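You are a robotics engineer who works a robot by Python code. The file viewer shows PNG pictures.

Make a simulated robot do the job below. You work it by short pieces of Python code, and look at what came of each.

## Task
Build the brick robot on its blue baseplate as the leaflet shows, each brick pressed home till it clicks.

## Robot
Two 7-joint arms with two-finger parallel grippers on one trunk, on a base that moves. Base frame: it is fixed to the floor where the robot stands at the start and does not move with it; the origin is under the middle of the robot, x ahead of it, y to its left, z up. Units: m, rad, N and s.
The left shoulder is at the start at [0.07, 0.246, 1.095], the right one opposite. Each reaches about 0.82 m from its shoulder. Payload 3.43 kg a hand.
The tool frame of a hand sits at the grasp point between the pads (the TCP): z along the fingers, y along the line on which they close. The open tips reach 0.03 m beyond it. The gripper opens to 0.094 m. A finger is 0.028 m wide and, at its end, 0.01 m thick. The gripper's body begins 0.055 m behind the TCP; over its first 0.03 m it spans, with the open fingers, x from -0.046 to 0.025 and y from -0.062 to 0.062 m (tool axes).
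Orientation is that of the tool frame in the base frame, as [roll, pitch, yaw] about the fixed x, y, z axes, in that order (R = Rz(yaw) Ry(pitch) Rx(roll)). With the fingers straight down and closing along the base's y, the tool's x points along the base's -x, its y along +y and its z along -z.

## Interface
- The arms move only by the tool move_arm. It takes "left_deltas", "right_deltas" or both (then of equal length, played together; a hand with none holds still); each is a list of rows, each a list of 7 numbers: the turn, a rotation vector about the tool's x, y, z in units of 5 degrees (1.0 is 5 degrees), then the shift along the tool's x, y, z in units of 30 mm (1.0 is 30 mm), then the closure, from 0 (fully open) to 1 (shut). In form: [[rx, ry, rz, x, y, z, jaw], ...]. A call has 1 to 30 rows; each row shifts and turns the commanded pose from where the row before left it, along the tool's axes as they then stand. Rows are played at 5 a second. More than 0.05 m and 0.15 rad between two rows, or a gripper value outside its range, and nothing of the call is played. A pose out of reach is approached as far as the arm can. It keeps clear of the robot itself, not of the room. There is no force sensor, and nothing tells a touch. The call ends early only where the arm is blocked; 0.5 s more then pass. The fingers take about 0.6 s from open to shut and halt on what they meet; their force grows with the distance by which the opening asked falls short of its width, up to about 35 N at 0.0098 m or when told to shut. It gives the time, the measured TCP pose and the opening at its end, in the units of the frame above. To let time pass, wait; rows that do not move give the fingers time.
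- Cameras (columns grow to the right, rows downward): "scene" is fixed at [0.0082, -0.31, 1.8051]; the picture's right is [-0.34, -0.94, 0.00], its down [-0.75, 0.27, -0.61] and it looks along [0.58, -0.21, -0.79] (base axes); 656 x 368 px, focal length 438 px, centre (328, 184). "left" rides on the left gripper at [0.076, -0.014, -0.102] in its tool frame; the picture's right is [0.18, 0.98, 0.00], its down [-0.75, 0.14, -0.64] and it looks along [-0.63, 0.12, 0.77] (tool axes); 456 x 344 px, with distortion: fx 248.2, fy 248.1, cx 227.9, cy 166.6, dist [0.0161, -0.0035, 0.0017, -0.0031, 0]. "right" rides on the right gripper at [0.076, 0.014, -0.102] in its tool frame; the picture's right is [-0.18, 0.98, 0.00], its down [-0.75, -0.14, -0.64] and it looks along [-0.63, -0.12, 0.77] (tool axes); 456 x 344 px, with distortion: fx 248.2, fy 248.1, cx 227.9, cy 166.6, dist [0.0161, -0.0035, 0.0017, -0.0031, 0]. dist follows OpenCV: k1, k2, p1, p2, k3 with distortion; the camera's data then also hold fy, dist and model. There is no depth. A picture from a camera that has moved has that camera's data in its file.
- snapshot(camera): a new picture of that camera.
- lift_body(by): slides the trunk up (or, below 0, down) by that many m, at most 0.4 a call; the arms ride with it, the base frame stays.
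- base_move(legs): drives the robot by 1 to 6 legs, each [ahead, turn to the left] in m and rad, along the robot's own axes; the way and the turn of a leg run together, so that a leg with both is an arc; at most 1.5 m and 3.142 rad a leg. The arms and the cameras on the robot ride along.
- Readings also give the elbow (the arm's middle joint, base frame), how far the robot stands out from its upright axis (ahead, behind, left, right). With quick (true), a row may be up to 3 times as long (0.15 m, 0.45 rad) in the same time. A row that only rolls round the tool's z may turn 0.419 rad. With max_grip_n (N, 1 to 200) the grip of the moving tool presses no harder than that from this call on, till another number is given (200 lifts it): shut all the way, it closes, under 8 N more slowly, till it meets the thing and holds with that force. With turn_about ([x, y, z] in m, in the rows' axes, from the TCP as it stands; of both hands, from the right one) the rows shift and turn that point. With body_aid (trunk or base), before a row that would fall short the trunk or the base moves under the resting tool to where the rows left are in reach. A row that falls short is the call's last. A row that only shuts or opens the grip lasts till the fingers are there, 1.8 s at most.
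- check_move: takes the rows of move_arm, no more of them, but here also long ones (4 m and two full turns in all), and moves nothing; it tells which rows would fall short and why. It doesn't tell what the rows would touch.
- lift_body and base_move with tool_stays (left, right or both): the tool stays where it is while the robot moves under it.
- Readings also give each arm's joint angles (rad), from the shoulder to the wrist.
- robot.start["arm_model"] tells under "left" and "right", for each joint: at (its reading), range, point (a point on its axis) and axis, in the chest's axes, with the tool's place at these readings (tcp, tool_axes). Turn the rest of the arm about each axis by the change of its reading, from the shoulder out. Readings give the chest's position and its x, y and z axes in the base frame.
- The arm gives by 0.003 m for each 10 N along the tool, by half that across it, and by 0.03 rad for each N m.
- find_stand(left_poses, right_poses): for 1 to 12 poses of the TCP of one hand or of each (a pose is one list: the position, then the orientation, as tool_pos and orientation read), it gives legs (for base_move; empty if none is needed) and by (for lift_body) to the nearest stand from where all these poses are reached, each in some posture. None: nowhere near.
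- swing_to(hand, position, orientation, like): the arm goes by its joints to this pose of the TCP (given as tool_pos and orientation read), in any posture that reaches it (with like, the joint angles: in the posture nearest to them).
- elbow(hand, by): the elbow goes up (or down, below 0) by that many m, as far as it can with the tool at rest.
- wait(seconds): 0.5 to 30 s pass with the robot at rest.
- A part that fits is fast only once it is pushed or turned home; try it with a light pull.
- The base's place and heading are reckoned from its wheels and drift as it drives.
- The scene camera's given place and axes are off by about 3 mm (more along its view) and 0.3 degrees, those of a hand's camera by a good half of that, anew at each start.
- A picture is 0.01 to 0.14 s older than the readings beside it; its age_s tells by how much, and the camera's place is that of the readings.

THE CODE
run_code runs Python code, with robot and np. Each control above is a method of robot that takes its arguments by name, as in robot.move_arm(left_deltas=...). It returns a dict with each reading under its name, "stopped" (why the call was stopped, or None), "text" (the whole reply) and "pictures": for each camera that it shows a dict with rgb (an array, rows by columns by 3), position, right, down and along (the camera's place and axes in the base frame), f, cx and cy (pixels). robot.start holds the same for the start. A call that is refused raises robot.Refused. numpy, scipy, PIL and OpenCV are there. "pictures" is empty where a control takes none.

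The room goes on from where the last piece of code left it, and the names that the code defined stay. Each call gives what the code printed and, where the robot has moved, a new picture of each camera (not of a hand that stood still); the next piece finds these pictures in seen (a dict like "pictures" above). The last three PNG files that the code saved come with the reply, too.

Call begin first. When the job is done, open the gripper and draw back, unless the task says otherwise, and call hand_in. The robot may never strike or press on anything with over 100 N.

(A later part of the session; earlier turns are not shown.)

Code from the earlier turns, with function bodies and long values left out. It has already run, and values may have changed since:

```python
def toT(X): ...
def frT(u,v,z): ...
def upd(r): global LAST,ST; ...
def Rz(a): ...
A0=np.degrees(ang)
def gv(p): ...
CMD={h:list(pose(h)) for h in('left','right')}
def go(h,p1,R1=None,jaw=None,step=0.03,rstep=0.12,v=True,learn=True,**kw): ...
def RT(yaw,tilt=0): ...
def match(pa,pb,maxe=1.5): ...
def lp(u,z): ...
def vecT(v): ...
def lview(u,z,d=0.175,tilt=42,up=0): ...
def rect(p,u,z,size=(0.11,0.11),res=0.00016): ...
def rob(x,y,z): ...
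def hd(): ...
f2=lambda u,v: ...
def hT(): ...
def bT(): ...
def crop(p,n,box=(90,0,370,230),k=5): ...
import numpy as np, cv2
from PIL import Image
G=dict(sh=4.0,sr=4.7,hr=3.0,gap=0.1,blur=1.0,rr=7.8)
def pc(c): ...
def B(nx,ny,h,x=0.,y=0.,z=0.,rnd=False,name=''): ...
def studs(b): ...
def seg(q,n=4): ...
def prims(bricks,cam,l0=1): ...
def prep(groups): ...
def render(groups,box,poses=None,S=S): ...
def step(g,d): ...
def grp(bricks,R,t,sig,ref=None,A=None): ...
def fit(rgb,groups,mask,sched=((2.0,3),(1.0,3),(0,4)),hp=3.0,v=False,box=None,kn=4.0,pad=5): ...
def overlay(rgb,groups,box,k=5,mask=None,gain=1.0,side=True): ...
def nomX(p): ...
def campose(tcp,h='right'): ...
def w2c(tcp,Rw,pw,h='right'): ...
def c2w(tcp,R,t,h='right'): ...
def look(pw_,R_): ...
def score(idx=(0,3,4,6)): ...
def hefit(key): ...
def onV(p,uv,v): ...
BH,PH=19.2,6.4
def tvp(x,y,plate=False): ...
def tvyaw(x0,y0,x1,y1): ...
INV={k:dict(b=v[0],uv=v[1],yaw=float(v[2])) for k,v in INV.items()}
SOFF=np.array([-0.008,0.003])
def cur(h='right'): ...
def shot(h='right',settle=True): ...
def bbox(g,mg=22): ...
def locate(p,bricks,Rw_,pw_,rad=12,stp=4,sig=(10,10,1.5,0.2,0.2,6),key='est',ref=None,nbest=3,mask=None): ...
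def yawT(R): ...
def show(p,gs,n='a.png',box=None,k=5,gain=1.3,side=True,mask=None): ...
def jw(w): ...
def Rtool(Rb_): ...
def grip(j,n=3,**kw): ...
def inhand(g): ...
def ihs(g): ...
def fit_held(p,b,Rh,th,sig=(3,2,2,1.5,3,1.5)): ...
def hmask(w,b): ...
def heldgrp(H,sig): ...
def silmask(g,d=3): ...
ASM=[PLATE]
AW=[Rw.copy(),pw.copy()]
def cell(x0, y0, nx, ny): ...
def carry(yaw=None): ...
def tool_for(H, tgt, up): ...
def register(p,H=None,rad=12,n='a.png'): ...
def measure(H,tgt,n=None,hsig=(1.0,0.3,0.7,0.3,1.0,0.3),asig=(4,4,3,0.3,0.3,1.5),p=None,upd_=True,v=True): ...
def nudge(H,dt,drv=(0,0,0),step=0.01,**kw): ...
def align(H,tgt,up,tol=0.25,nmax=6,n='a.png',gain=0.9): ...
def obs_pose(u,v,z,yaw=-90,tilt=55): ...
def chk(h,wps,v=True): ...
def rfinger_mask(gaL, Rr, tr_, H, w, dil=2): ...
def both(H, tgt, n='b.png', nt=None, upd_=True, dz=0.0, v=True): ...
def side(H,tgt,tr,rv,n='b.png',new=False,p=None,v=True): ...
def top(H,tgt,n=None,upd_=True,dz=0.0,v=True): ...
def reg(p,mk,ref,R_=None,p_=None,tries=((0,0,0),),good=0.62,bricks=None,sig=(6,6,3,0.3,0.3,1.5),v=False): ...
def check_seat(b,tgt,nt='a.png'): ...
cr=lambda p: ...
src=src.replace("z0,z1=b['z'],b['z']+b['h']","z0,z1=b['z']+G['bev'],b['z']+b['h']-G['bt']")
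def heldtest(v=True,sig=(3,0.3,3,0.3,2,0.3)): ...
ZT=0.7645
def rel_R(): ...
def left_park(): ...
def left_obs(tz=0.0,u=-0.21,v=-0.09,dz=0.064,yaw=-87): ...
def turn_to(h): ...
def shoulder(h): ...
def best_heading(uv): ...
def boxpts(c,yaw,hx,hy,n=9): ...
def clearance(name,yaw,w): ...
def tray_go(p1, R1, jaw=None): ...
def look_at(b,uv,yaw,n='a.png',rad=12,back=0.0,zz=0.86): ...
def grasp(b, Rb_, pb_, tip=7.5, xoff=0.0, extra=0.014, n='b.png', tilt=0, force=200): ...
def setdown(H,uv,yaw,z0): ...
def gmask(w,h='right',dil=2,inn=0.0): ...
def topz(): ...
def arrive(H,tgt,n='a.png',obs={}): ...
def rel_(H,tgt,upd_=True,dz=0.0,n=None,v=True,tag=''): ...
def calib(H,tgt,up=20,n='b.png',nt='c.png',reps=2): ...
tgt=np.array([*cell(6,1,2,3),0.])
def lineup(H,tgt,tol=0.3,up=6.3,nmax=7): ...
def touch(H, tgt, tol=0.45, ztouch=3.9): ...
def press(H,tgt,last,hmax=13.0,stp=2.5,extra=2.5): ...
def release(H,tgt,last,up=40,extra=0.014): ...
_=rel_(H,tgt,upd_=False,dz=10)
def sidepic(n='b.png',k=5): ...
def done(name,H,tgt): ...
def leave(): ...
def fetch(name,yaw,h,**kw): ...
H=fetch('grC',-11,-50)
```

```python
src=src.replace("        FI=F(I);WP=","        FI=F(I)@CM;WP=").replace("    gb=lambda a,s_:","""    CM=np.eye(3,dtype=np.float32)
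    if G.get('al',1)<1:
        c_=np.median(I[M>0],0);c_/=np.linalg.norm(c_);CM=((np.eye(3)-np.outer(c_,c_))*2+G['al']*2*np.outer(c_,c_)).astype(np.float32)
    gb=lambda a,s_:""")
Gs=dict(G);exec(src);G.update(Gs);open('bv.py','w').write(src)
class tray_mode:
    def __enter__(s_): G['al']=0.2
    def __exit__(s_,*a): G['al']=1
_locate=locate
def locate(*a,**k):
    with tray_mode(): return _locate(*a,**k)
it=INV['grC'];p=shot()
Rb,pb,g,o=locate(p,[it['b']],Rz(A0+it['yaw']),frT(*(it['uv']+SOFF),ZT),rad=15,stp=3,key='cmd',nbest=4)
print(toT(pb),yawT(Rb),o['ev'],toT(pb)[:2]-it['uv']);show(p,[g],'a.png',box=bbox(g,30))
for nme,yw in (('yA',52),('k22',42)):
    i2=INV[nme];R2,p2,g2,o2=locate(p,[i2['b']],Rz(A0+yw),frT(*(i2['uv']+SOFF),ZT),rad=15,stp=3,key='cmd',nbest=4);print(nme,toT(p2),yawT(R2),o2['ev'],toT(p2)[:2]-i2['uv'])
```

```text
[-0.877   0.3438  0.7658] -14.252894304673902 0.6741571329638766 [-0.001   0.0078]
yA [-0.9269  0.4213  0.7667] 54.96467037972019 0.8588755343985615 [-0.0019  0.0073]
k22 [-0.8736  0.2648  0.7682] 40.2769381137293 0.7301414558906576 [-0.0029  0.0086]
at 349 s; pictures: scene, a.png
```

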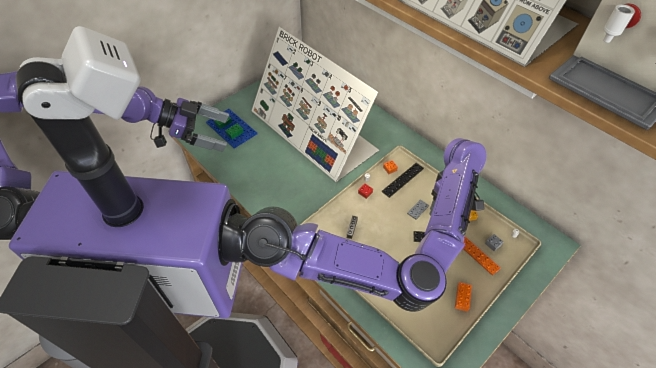

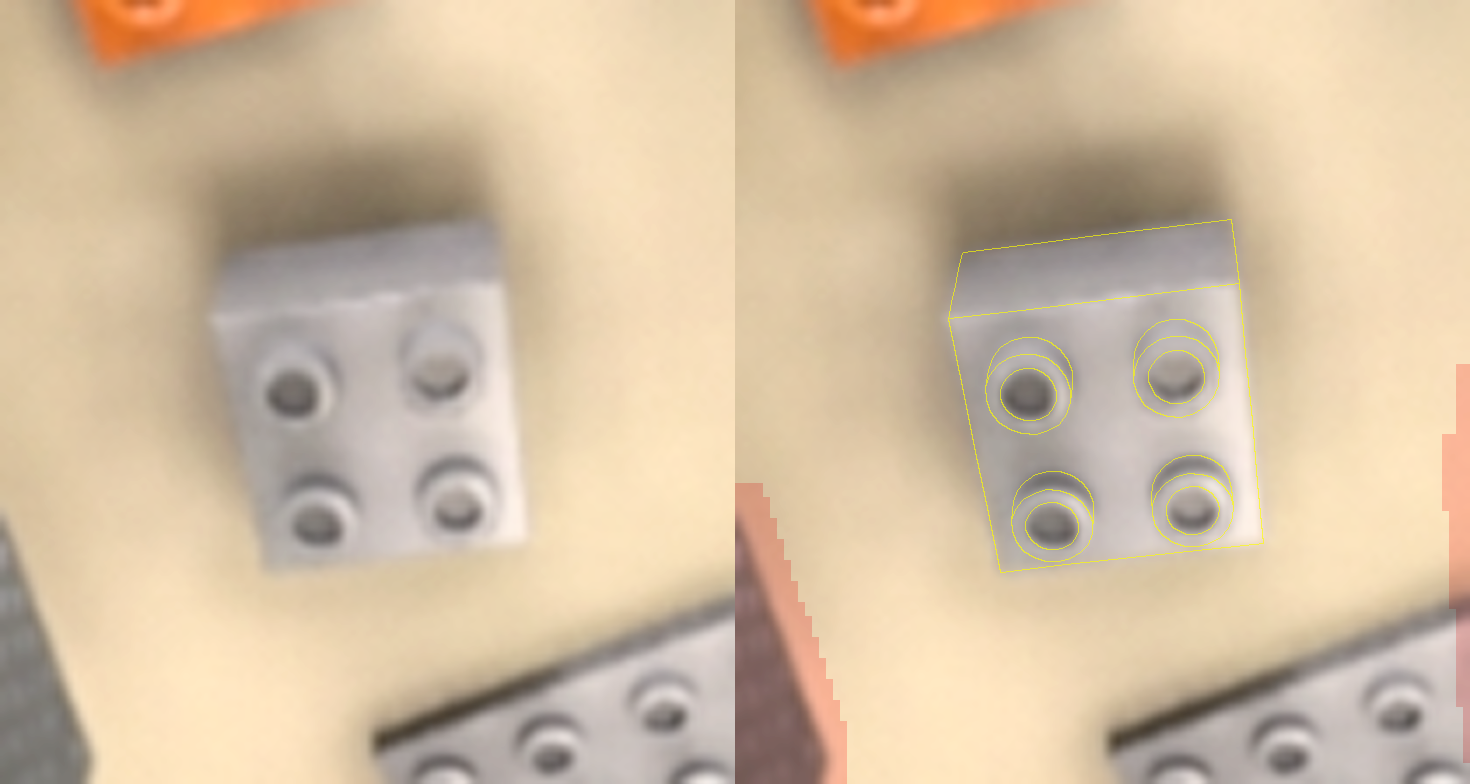

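```python
SOFF=np.array([-0.002,0.0078])
def fetch(name,yaw,h,**kw):
    global SOFF
    it=INV[name];turn_to(h);Rb,pb,o=look_at(it['b'],it['uv']+SOFF,yaw,rad=15)
    if np.linalg.norm(toT(pb)[:2]-it['uv']-SOFF)>0.018 or o['ev']<0.5: raise RuntimeError('check the fit')
    SOFF=0.4*SOFF+0.6*(toT(pb)[:2]-it['uv'])
    return grasp(it['b'],Rb,pb,**kw)
H=grasp(it['b'],Rb,pb,tip=7.5,n=None);pH=shot()
tgt=np.array([*cell(2,2,2,2),BH]);print(tgt);arrive(H,tgt,n=None);calib(H,tgt)
Image.fromarray(np.hstack([cv2.resize(p['rgb'][70:190,160:300],None,fx=5,fy=5,interpolation=cv2.INTER_CUBIC) for p in (pH,shot())])).save('a.png')
```

```text
before grip [ 0.55 -0.78 37.67] [ 0.29 -0.53  0.22] ev 0.56 T [-0.8752  0.3447  0.7668]
held [ 0.28  0.11 37.53] [ 0.17 -0.54  0.21] ev 0.78 w 0.0302
[32.  -0.  19.2]
right T [-0.673  0.175  1.   ] err [-0.3 -0.8 -2. ] [ 0.   -0.12  0.25] elbow [-0.97  0.07  1.08] q [2.55 1.66 0.93 2.23 0.8  2.41 2.68]
base [-0.62  -0.342] hd -10.3
right T [-0.191  0.145  0.883] err [2.6 0.4 0.3] [ 0.04 -0.    0.26] elbow [-0.47  0.12  1.26] q [2.48 0.69 0.11 1.64 2.07 1.11 2.82]
reg shift [-4.  -2.   1.5] yaw -0.74 tilt [ 0.06 -0.34  0.  ] ev 0.74
left T [-0.189  0.03   0.866] err [ 1.  -0.2  0.2] [ 0.    0.02 -0.01] elbow [-0.25 -0.43  1.1 ] q [ 1.65 -0.23  1.04  1.18 -0.88 -0.08 -0.35]
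 rel [-1.2   0.1  20.78] rot [ 0.08 -0.51 -0.11] | ev 0.73 dev [-1.   0.1  0.8] slip 0
calib: inhand [ 0.68  0.24 37.37] [0.21 0.13 0.38] ev 0.88 | top [-1.59  0.23 20.95] [ 0.03  0.17 -0.28] side [-2.24  0.27 22.32] 0.03 ev 0.73 lam -1.29 res [0.13 0.08]
 rel [-1.23 -0.22 13.31] rot [ 0.07 -0.6   0.4 ] | ev 0.73 dev [-2.4  0.1 -0.2] slip 0
calib: inhand [ 0.61  0.22 37.56] [0.14 0.19 0.26] ev 0.85 | top [-1.56 -0.11 13.28] [0.09 0.13 0.35] side [-2.14 -0.07 14.9 ] -0.05 ev 0.73 lam -1.44 res [0.29 0.18]
in-hand [ 1.3   0.36 36.37]
at 376 s; pictures: scene, right, left, b.png, c.png, a.png
```

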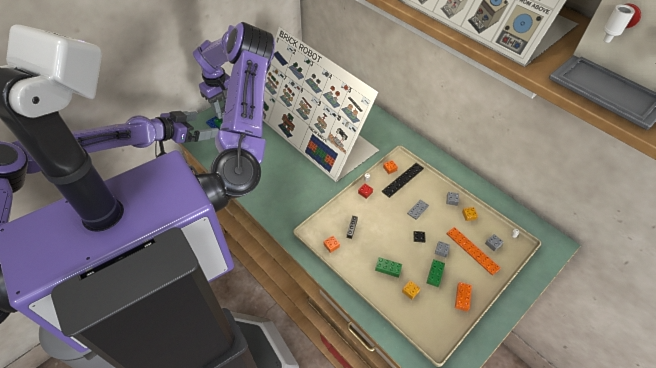

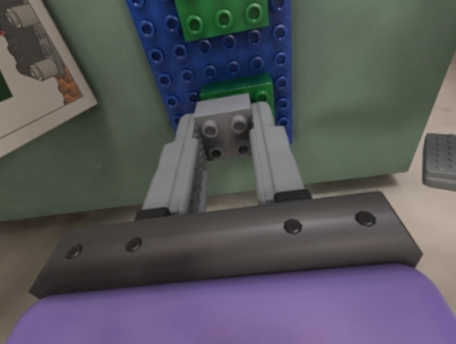

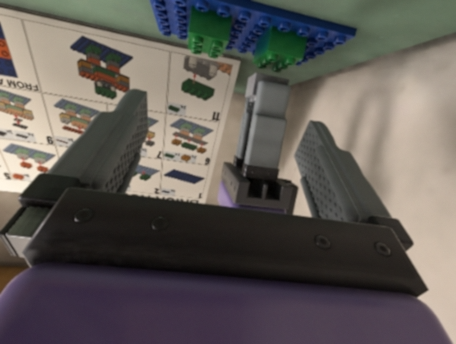

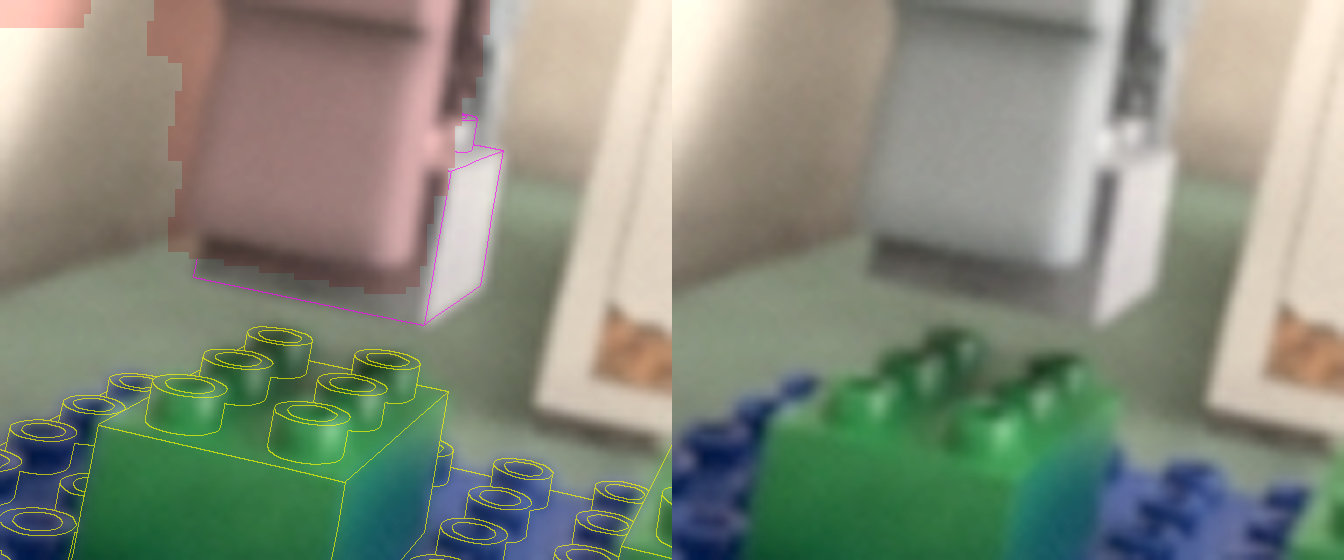

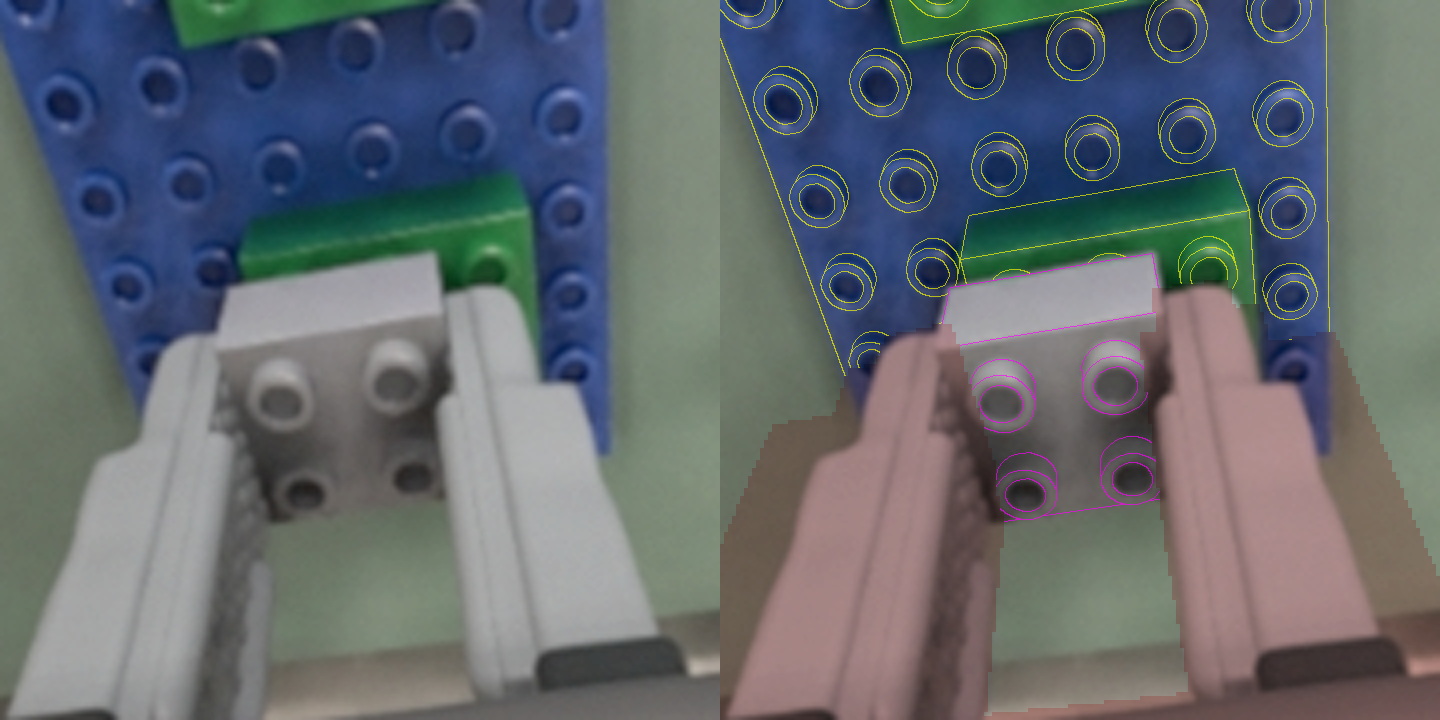

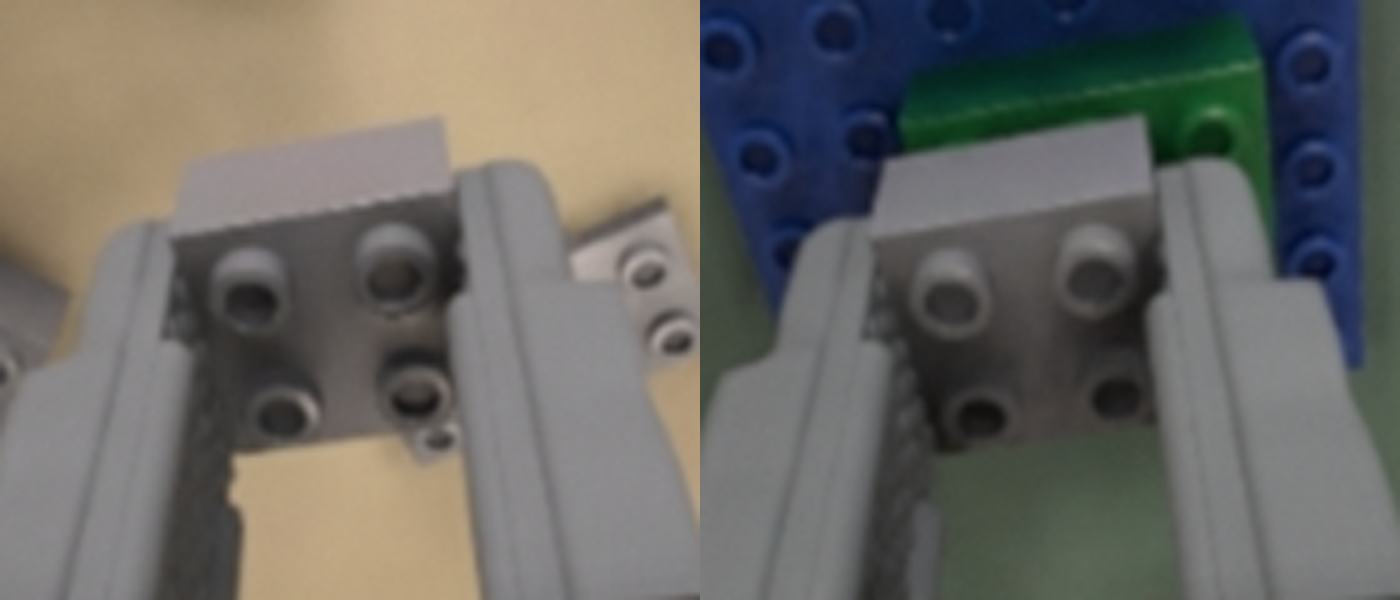

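```python
def put(H,tgt,name,hmax=12.0,hfin=9.5,tol=0.45,rel_extra=0.014,pics=True):
    _=lineup(H,tgt,tol=0.5,nmax=4);_=touch(H,tgt,tol=tol)
    if max(abs(_[0][:2]))>tol+0.15: print('NOT CENTRED');return False
    _=press(H,tgt,_,hmax=hmax)
    if not _[3]: print('NOT HOME');return False
    held=_[2]['dev'][2]
    if held<hfin-0.8: nudge(H,[0,0,-(hfin-held)],step=0.003);_=rel_(H,tgt,upd_=False,dz=hfin,tag='  final')
    release(H,tgt,_,extra=rel_extra);check_seat(H['b'],tgt,'a.png' if pics else None)
    if pics: sidepic(k=4)
    done(name,H,tgt);return True
put(H,tgt,'grC')
```

```text
al rel [-0.58 -1.65  6.72] rot [0.01 0.03 0.28] | ev 0.74 dev [-0.5 -1.7  0. ] slip 0.01
  al rel [ 0.93 -0.41  6.36] rot [ 0.07 -0.02  0.27] | ev 0.75 dev [ 1.1  0.  -0. ] slip -0.01
  al rel [0.98 0.88 6.06] rot [0.03 0.01 0.27] | ev 0.74 dev [ 0.7  1.  -0.3] slip -0.03
  al rel [ 0.39 -0.08  5.84] rot [ 0.07 -0.03  0.29] | ev 0.74 dev [ 0.1 -0.3 -0.4] slip -0.01
  touch rel [-0.25  0.41  5.59] rot [ 0.07 -0.01  0.28] | ev 0.74 dev [-0.4  0.4  1. ] slip 0.03
  press rel [-0.2  -0.19  3.95] rot [-0.01  0.01  0.04] | ev 0.75 dev [-0.3 -0.2  1.9] slip 0.18
  press rel [-0.19 -0.17  3.34] rot [-0.01  0.02 -0.04] | ev 0.74 dev [-0.3 -0.1  3.7] slip 0.16
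  press rel [-0.16 -0.18  2.87] rot [-0.07 -0.02 -0.07] | ev 0.74 dev [-0.3 -0.2  5.8] slip 0.11
  press rel [-0.15 -0.17  0.64] rot [-0.   -0.09 -0.04] | ev 0.75 dev [-0.3 -0.1  6. ] slip -0.13
  press rel [-0.03 -0.21  0.25] rot [-0.17 -0.12 -0.09] | ev 0.75 dev [-0.1 -0.2  8.1] slip -0.1
  final rel [-0.02 -0.21  0.22] rot [-0.17 -0.11 -0.07] | ev 0.75 dev [-0.1 -0.2  9.5] slip -0.13
seat: rel [-0.01 -0.15 -0.09] -> z if x=0: -0.12 rot [ 0.16 -0.09  0.19] ev 0.77
at 393 s; pictures: scene, right, a.png, b.png
```

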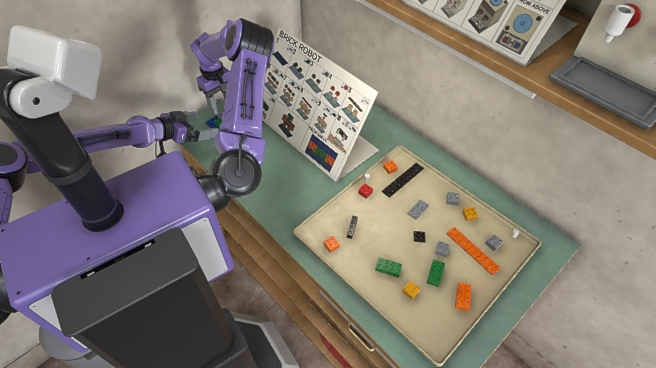

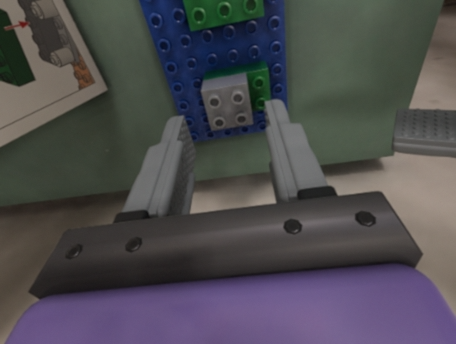

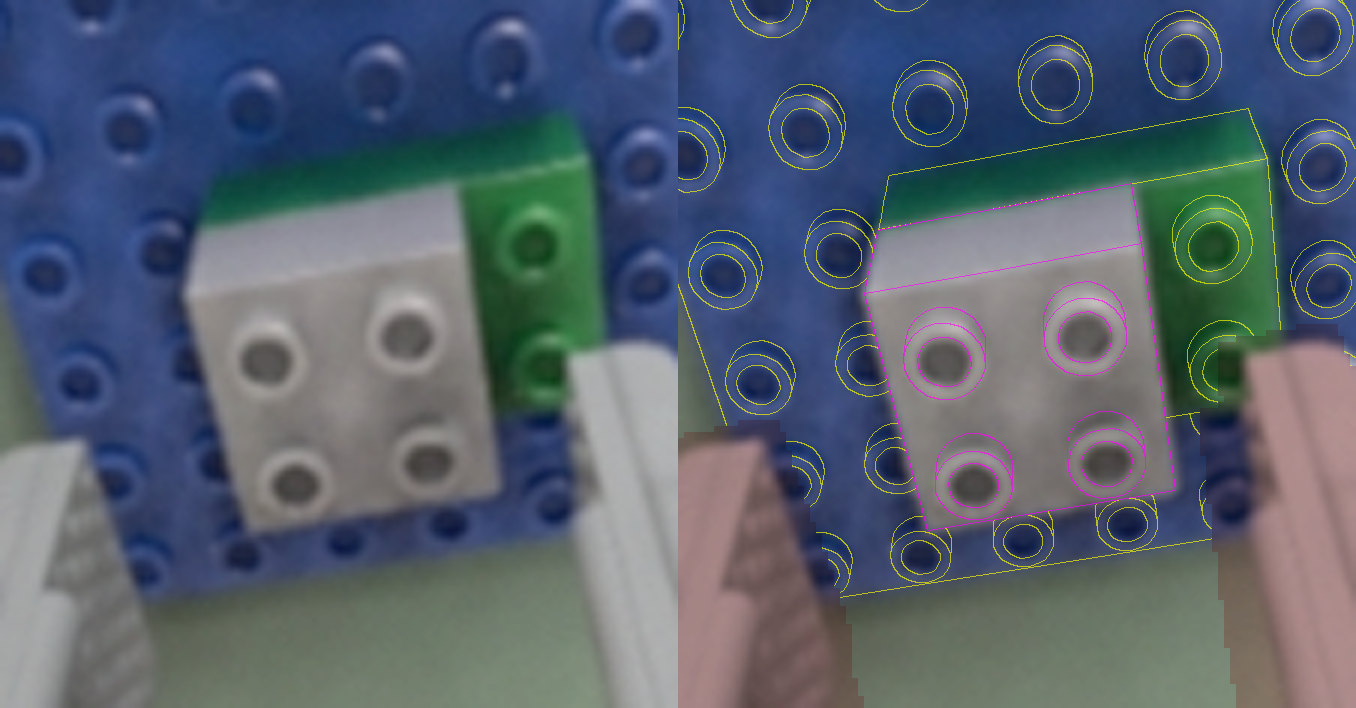

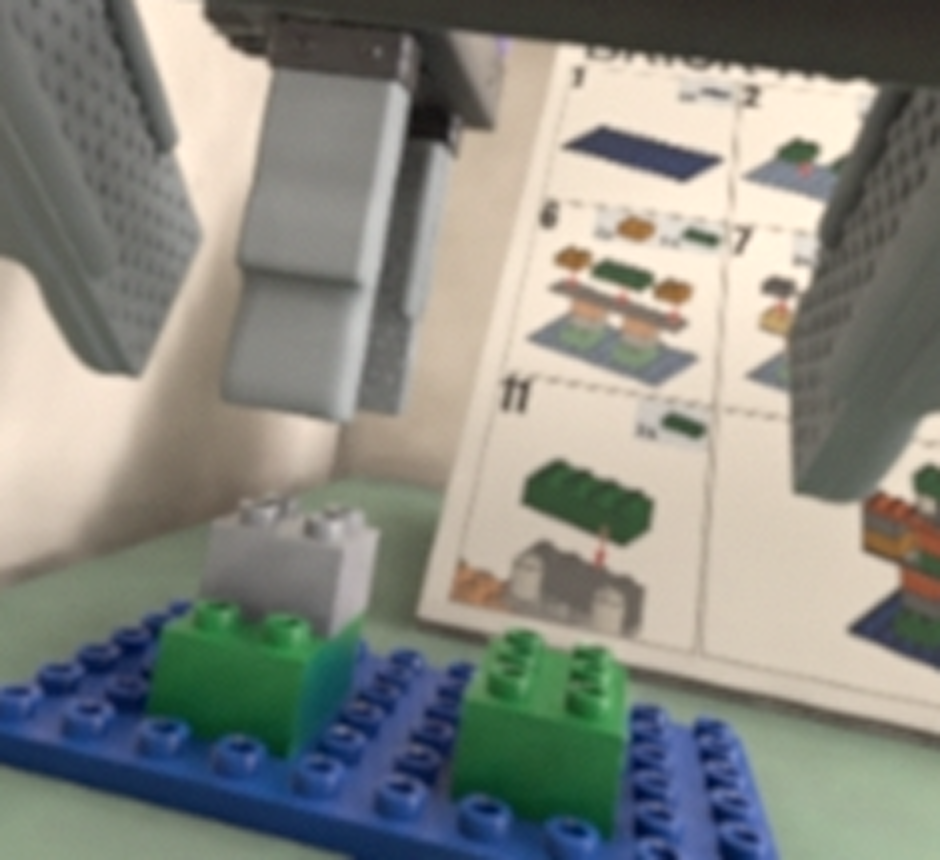

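```python
def touch(H,tgt,tol=0.45,ztouch=3.9):
    tr,rv,d=rel_(H,tgt,v=False)
    for i in range(9):
        held=d['dev'][2] if (i and tr[2]<4.9) else 0
        off=max(abs(tr[:2]))
        if i and held>0.7 and off<tol: break
        if off>=tol and i and tr[2]<4.9: dz=0.6*(held>0.9)*held
        else: dz=-(max(tr[2]-ztouch,0)+1.0-max(held,0)*0.5) if tr[2]<5.6 else -(tr[2]-4.6)
        k=0.6 if off>0.3 else 0.3
        nudge(H,[-k*tr[0],-k*tr[1],dz],step=0.004);tr,rv,d=rel_(H,tgt,upd_=False,dz=max(held-dz-max(tr[2]-ztouch,0),0),tag='  touch')
    return tr,rv,d
leave();H=fetch('grD',110,-55,n=None)
tgt=np.array([*cell(6,2,2,2),BH]);arrive(H,tgt,n=None);calib(H,tgt)
```

```text
left T [-0.207 -0.236  1.   ] err [-0.5 -3.1 -0.9] [ 0.16  0.09 -0.13] elbow [-0.28 -0.71  1.2 ] q [ 2.11  0.74  1.03  2.18 -0.85 -0.24 -0.4 ]
base [-0.62  -0.345] hd -53.6
right T [-0.941  0.274  0.86 ] err [ 0.3  0.7 -0.5] [-0.19 -0.14 -0.1 ] elbow [-1.05 -0.05  1.05] q [ 1.96  2.    1.21  1.75  0.78  1.94 -0.57]
seen [-0.9419  0.2738  0.7663] yaw 114.0 ev 0.83 shift [-0.0009  0.    ]
before grip [-1.35 -0.89 38.4 ] [-0.11 -0.05 -0.05] ev 0.76 T [-0.9406  0.2727  0.7647]
held [-1.94  0.3  38.87] [ 0.23 -0.35 -0.04] ev 0.59 w 0.0305
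right T [-0.711  0.171  1.   ] err [ 0.2 -0.8 -0.8] [ 0.03 -0.01  0.25] elbow [-1.    0.04  1.08] q [2.57 1.67 0.92 2.22 0.79 2.43 2.66]
base [-0.618 -0.341] hd -9.9
right T [-0.235  0.143  0.906] err [-2.4 -0.5  2.5] [-0.06 -0.13  0.04] elbow [-0.53  0.13  1.27] q [ 2.74  0.8  -0.    1.84  1.91  1.18  2.88]
reg shift [-1.6  2.4 -1.5] yaw -0.24 tilt [ 0.11  0.18 -0.  ] ev 0.71
left T [-0.186  0.026  0.865] err [-1.5  1.4 -1. ] [-0.09 -0.17 -0.09] elbow [-0.25 -0.44  1.1 ] q [ 1.64 -0.2   1.06  1.2  -0.94 -0.08 -0.33]
 rel [-2.27  0.69 18.72] rot [ 0.1   0.03 -0.21] | ev 0.75 dev [-2.3  0.7 -1.3] slip 0
calib: inhand [-2.12  0.28 39.18] [0.2  0.02 0.15] ev 0.88 | top [-2.09  0.66 18.41] [ 0.14  0.41 -0.39] side [-2.44  0.72 19.44] 0.37 ev 0.67 lam -0.91 res [0.2  0.12]
 rel [ 1.43  0.54 15.15] rot [0.23 0.07 0.34] | ev 0.74 dev [1.1 0.6 0.7] slip 0
calib: inhand [-2.12  0.29 39.23] [0.18 0.05 0.07] ev 0.87 | top [ 1.61  0.52 14.79] [0.29 0.47 0.23] side [ 1.16  0.61 15.15] 0.87 ev 0.68 lam -0.46 res [-0.17 -0.1 ]
in-hand [-1.78  0.34 38.66]
at 437 s; pictures: scene, right, left, a.png, b.png, c.png
```

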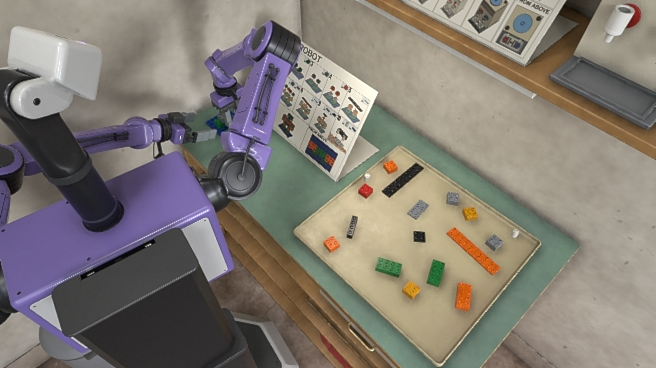

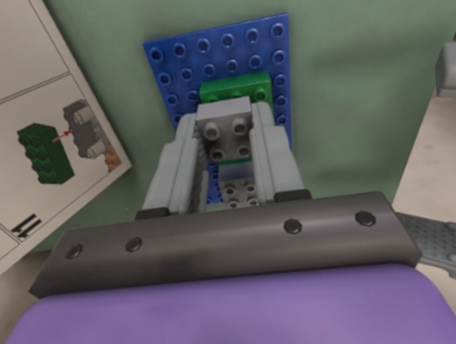

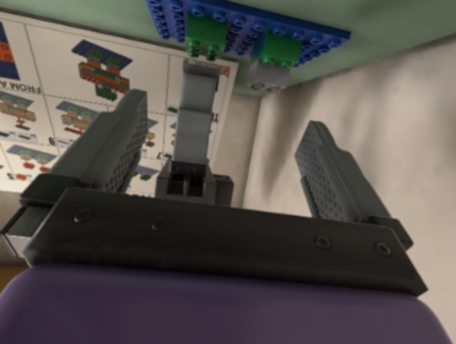

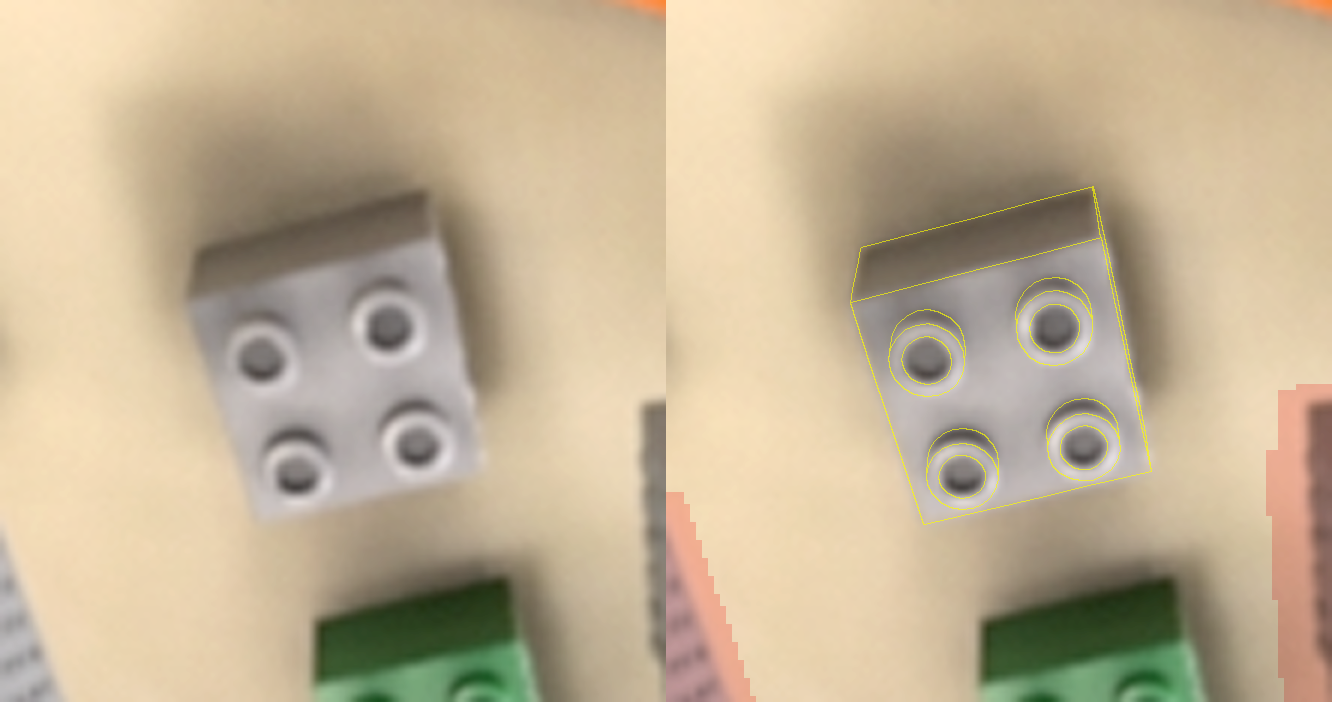

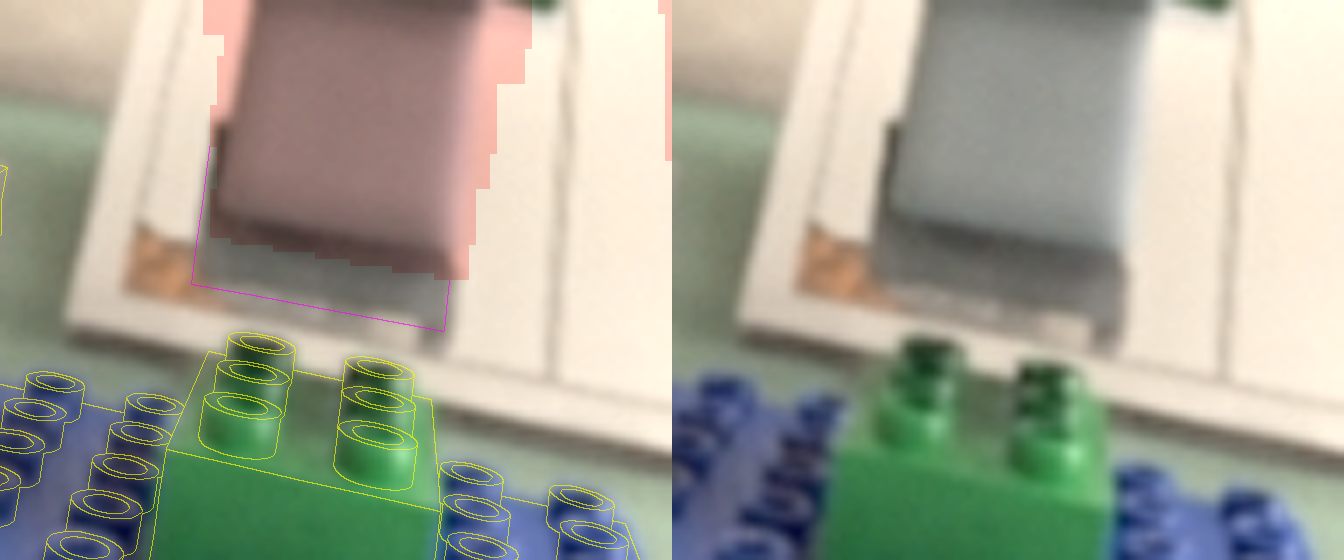

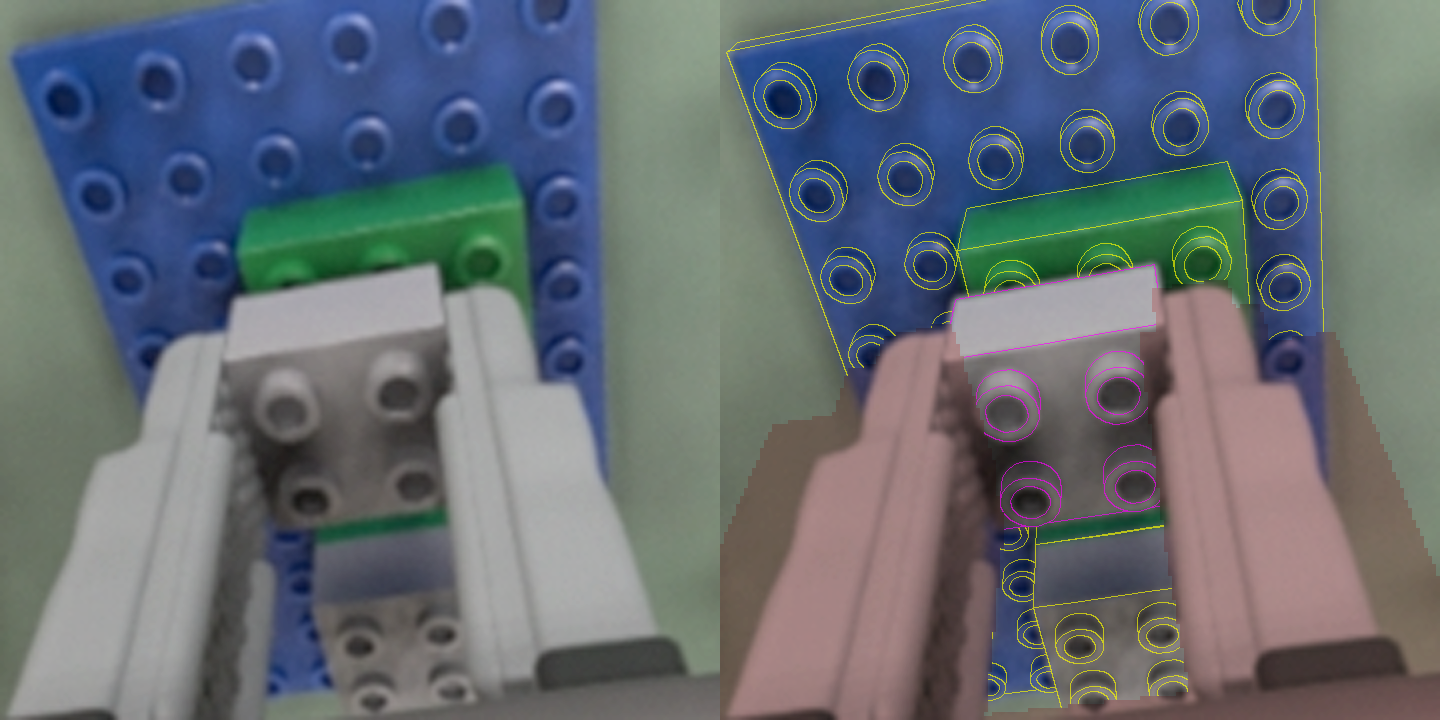

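```python
put(H,tgt,'grD')
```

```text
al rel [-0.7  -0.45  5.36] rot [0.24 0.5  0.2 ] | ev 0.74 dev [-0.8 -0.5 -1.4] slip 0.07
  al rel [0.11 0.14 7.37] rot [ 0.24 -0.16  0.15] | ev 0.74 dev [0.3 0.3 1.3] slip 0.01
  al rel [0.92 0.64 7.02] rot [ 0.32 -0.24  0.18] | ev 0.75 dev [0.9 0.6 0.5] slip -0.01
  al rel [-0.3   0.19  6.41] rot [ 0.32 -0.16  0.18] | ev 0.74 dev [-0.5  0.  -0.1] slip 0.08
  touch rel [ 0.26 -0.49  4.75] rot [ 0.31 -0.11  0.19] | ev 0.75 dev [ 0.3 -0.4  0.1] slip 0.1
  touch rel [1.02 0.02 4.43] rot [ 0.34 -0.06  0.21] | ev 0.74 dev [ 1.2 -0.2 -0.2] slip 0.1
  touch rel [1.   0.   4.45] rot [ 0.36 -0.06  0.2 ] | ev 0.75 dev [ 1.8 -0.2 -0.2] slip 0.08
  touch rel [-0.37 -0.23  4.17] rot [ 0.33 -0.14  0.19] | ev 0.74 dev [ 1.  -0.5 -0.4] slip 0.12
  touch rel [ 0.27 -0.1   3.35] rot [ 0.31 -0.24  0.04] | ev 0.74 dev [ 1.5 -0.5  0. ] slip 0.11
  touch rel [ 0.27 -0.12  3.22] rot [ 0.37 -0.21  0.02] | ev 0.74 dev [ 1.5 -0.5  0.9] slip 0.1
  press rel [ 0.29 -0.13  2.9 ] rot [ 0.32 -0.25 -0.01] | ev 0.74 dev [ 1.6 -0.5  3.1] slip 0.09
  press rel [ 0.33 -0.08  2.48] rot [ 0.16 -0.23 -0.02] | ev 0.75 dev [ 1.6 -0.5  5.1] slip 0.08
  press rel [ 0.37 -0.14 -0.12] rot [ 0.33 -0.    0.01] | ev 0.74 dev [ 1.6 -0.5  5. ] slip -0.09
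  press rel [ 0.39 -0.15 -0.21] rot [0.19 0.09 0.01] | ev 0.74 dev [ 1.7 -0.5  7.5] slip -0.09
  final rel [ 0.37 -0.14 -0.16] rot [0.19 0.05 0.02] | ev 0.74 dev [ 1.6 -0.5  9.5] slip -0.08
seat: rel [ 0.   -0.11  0.3 ] -> z if x=0: 0.31 rot [0.04 0.13 0.04] ev 0.75
at 457 s; pictures: scene, right, a.png, b.png
```

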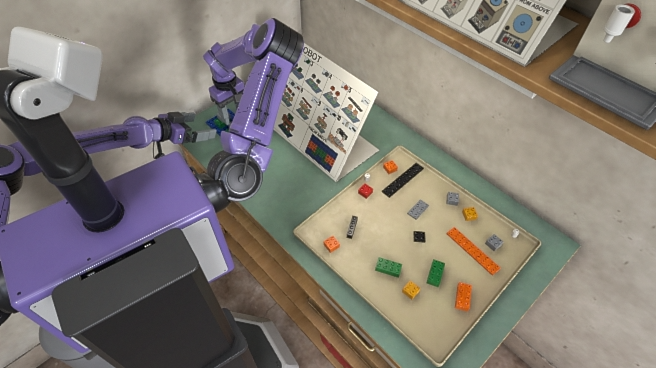

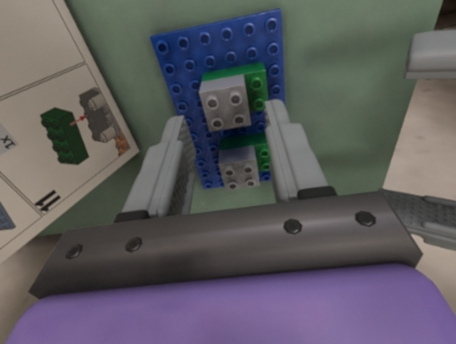

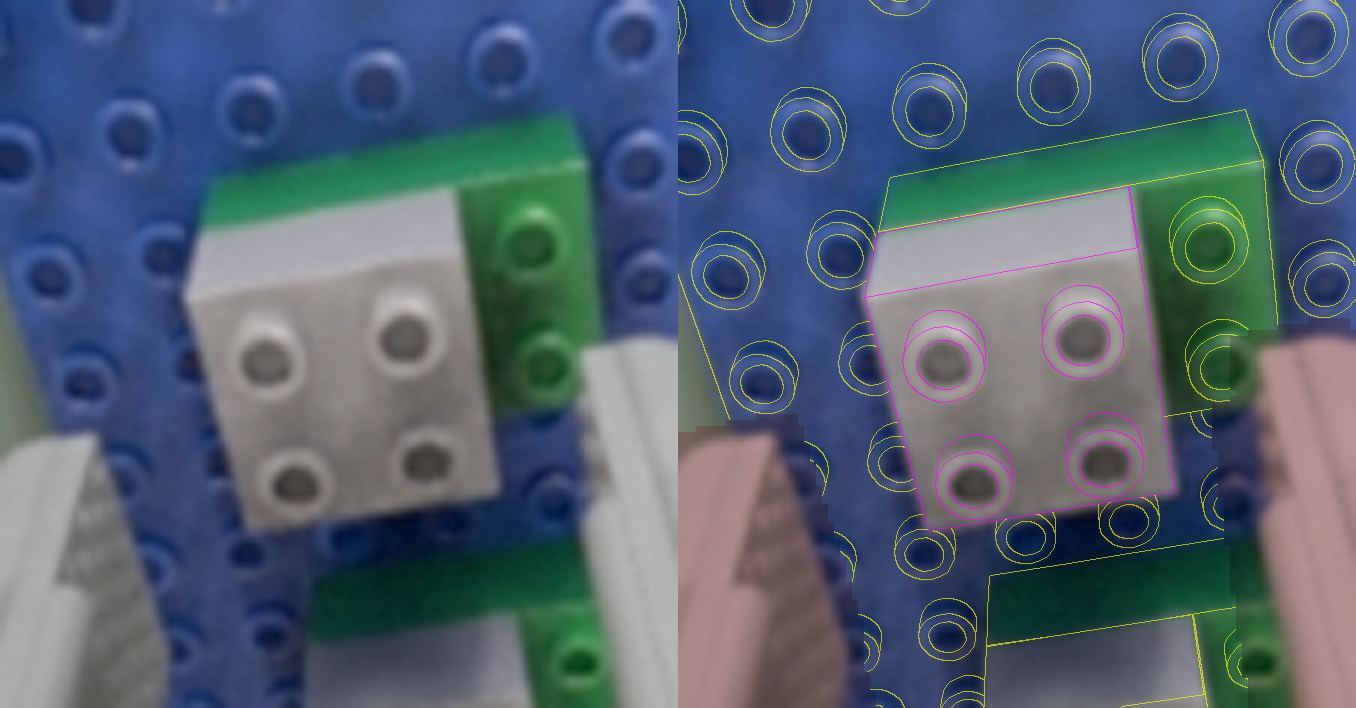

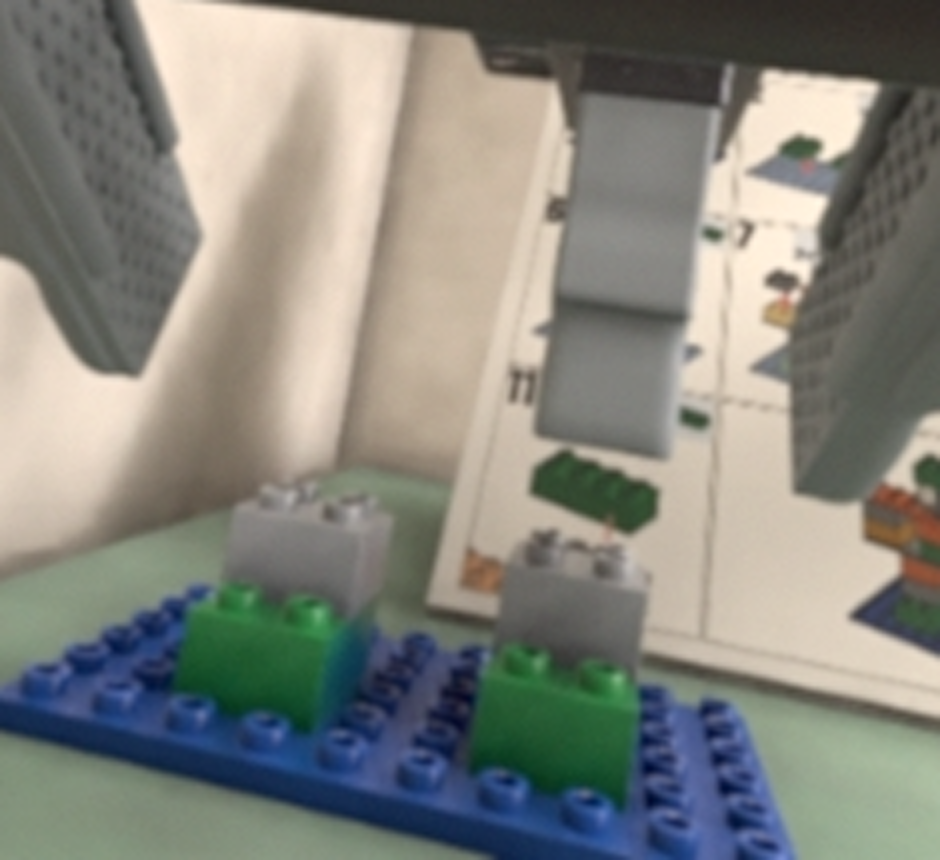

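```python
leave();H=fetch('o22a',83,-68,n=None)
tgt=np.array([*cell(2,2,2,2),2*BH]);arrive(H,tgt,n=None,obs=dict(dz=0.05));calib(H,tgt)
```

```text
left T [-0.204 -0.238  1.   ] err [-1.2 -2.1  2. ] [-0.1  -0.03 -0.02] elbow [-0.27 -0.72  1.2 ] q [ 2.11  0.76  1.04  2.18 -0.87 -0.25 -0.37]
base [-0.618 -0.341] hd -67.5
right T [-0.725  0.075  0.86 ] err [-5.2  2.2  1.3] [0.37 0.16 0.08] elbow [-1.05 -0.    1.12] q [2.2  1.36 0.76 2.43 1.03 1.62 1.06]
seen [-0.7236  0.0747  0.7667] yaw 81.9 ev 0.9 shift [ 0.0009 -0.0006]
before grip [-0.49  0.72 37.58] [-0.35 -0.9  -0.46] ev 0.72 T [-0.7252  0.0714  0.7653]
held [-0.84  0.28 37.9 ] [ 0.18 -0.8  -0.19] ev 0.75 w 0.0304
right T [-0.83   0.137  1.   ] err [ 1.9 -0.9 -1.4] [-0.28  0.05 -0.04] elbow [-1.08 -0.06  1.08] q [2.54 1.65 0.93 2.22 0.81 2.4  2.68]
base [-0.617 -0.343] hd -9.5
right T [-0.192  0.144  0.905] err [0.5 1.4 0.8] [0.23 0.07 0.19] elbow [-0.48  0.12  1.26] q [2.57 0.71 0.09 1.67 2.04 1.17 2.81]
reg shift [-1.4  0.7 -1.5] yaw 0.01 tilt [ 0.01  0.08 -0.  ] ev 0.78
left T [-0.186  0.027  0.87 ] err [-0.6  2.4  1. ] [-0.21 -0.19  0.03] elbow [-0.25 -0.44  1.1 ] q [ 1.65 -0.22  1.07  1.19 -0.94 -0.09 -0.31]
 rel [-2.36 -3.47 18.54] rot [ 0.01 -0.32 -0.32] | ev 0.76 dev [-2.2 -3.5 -1.5] slip 0
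calib: inhand [-1.16  0.32 38.66] [ 0.15 -0.1  -0.18] ev 0.88 | top [-2.04 -3.42 17.77] [ 0.04  0.38 -0.33] side [-2.48 -3.34 19.45] -0.03 ev 0.7 lam -1.43 res [0.42 0.25]
 rel [ 1.37  0.82 14.68] rot [ 0.05 -0.32  0.17] | ev 0.75 dev [0.8 1.  0.3] slip 0
calib: inhand [-1.16  0.32 38.67] [ 0.18 -0.09 -0.  ] ev 0.89 | top [ 1.68  0.87 13.92] [ 0.04  0.39 -0.02] side [ 1.24  0.85 15.2 ] 0.21 ev 0.71 lam -1.14 res [0.24 0.14]
in-hand [-0.54  0.44 37.65]
at 502 s; pictures: scene, right, left, a.png, b.png, c.png
```

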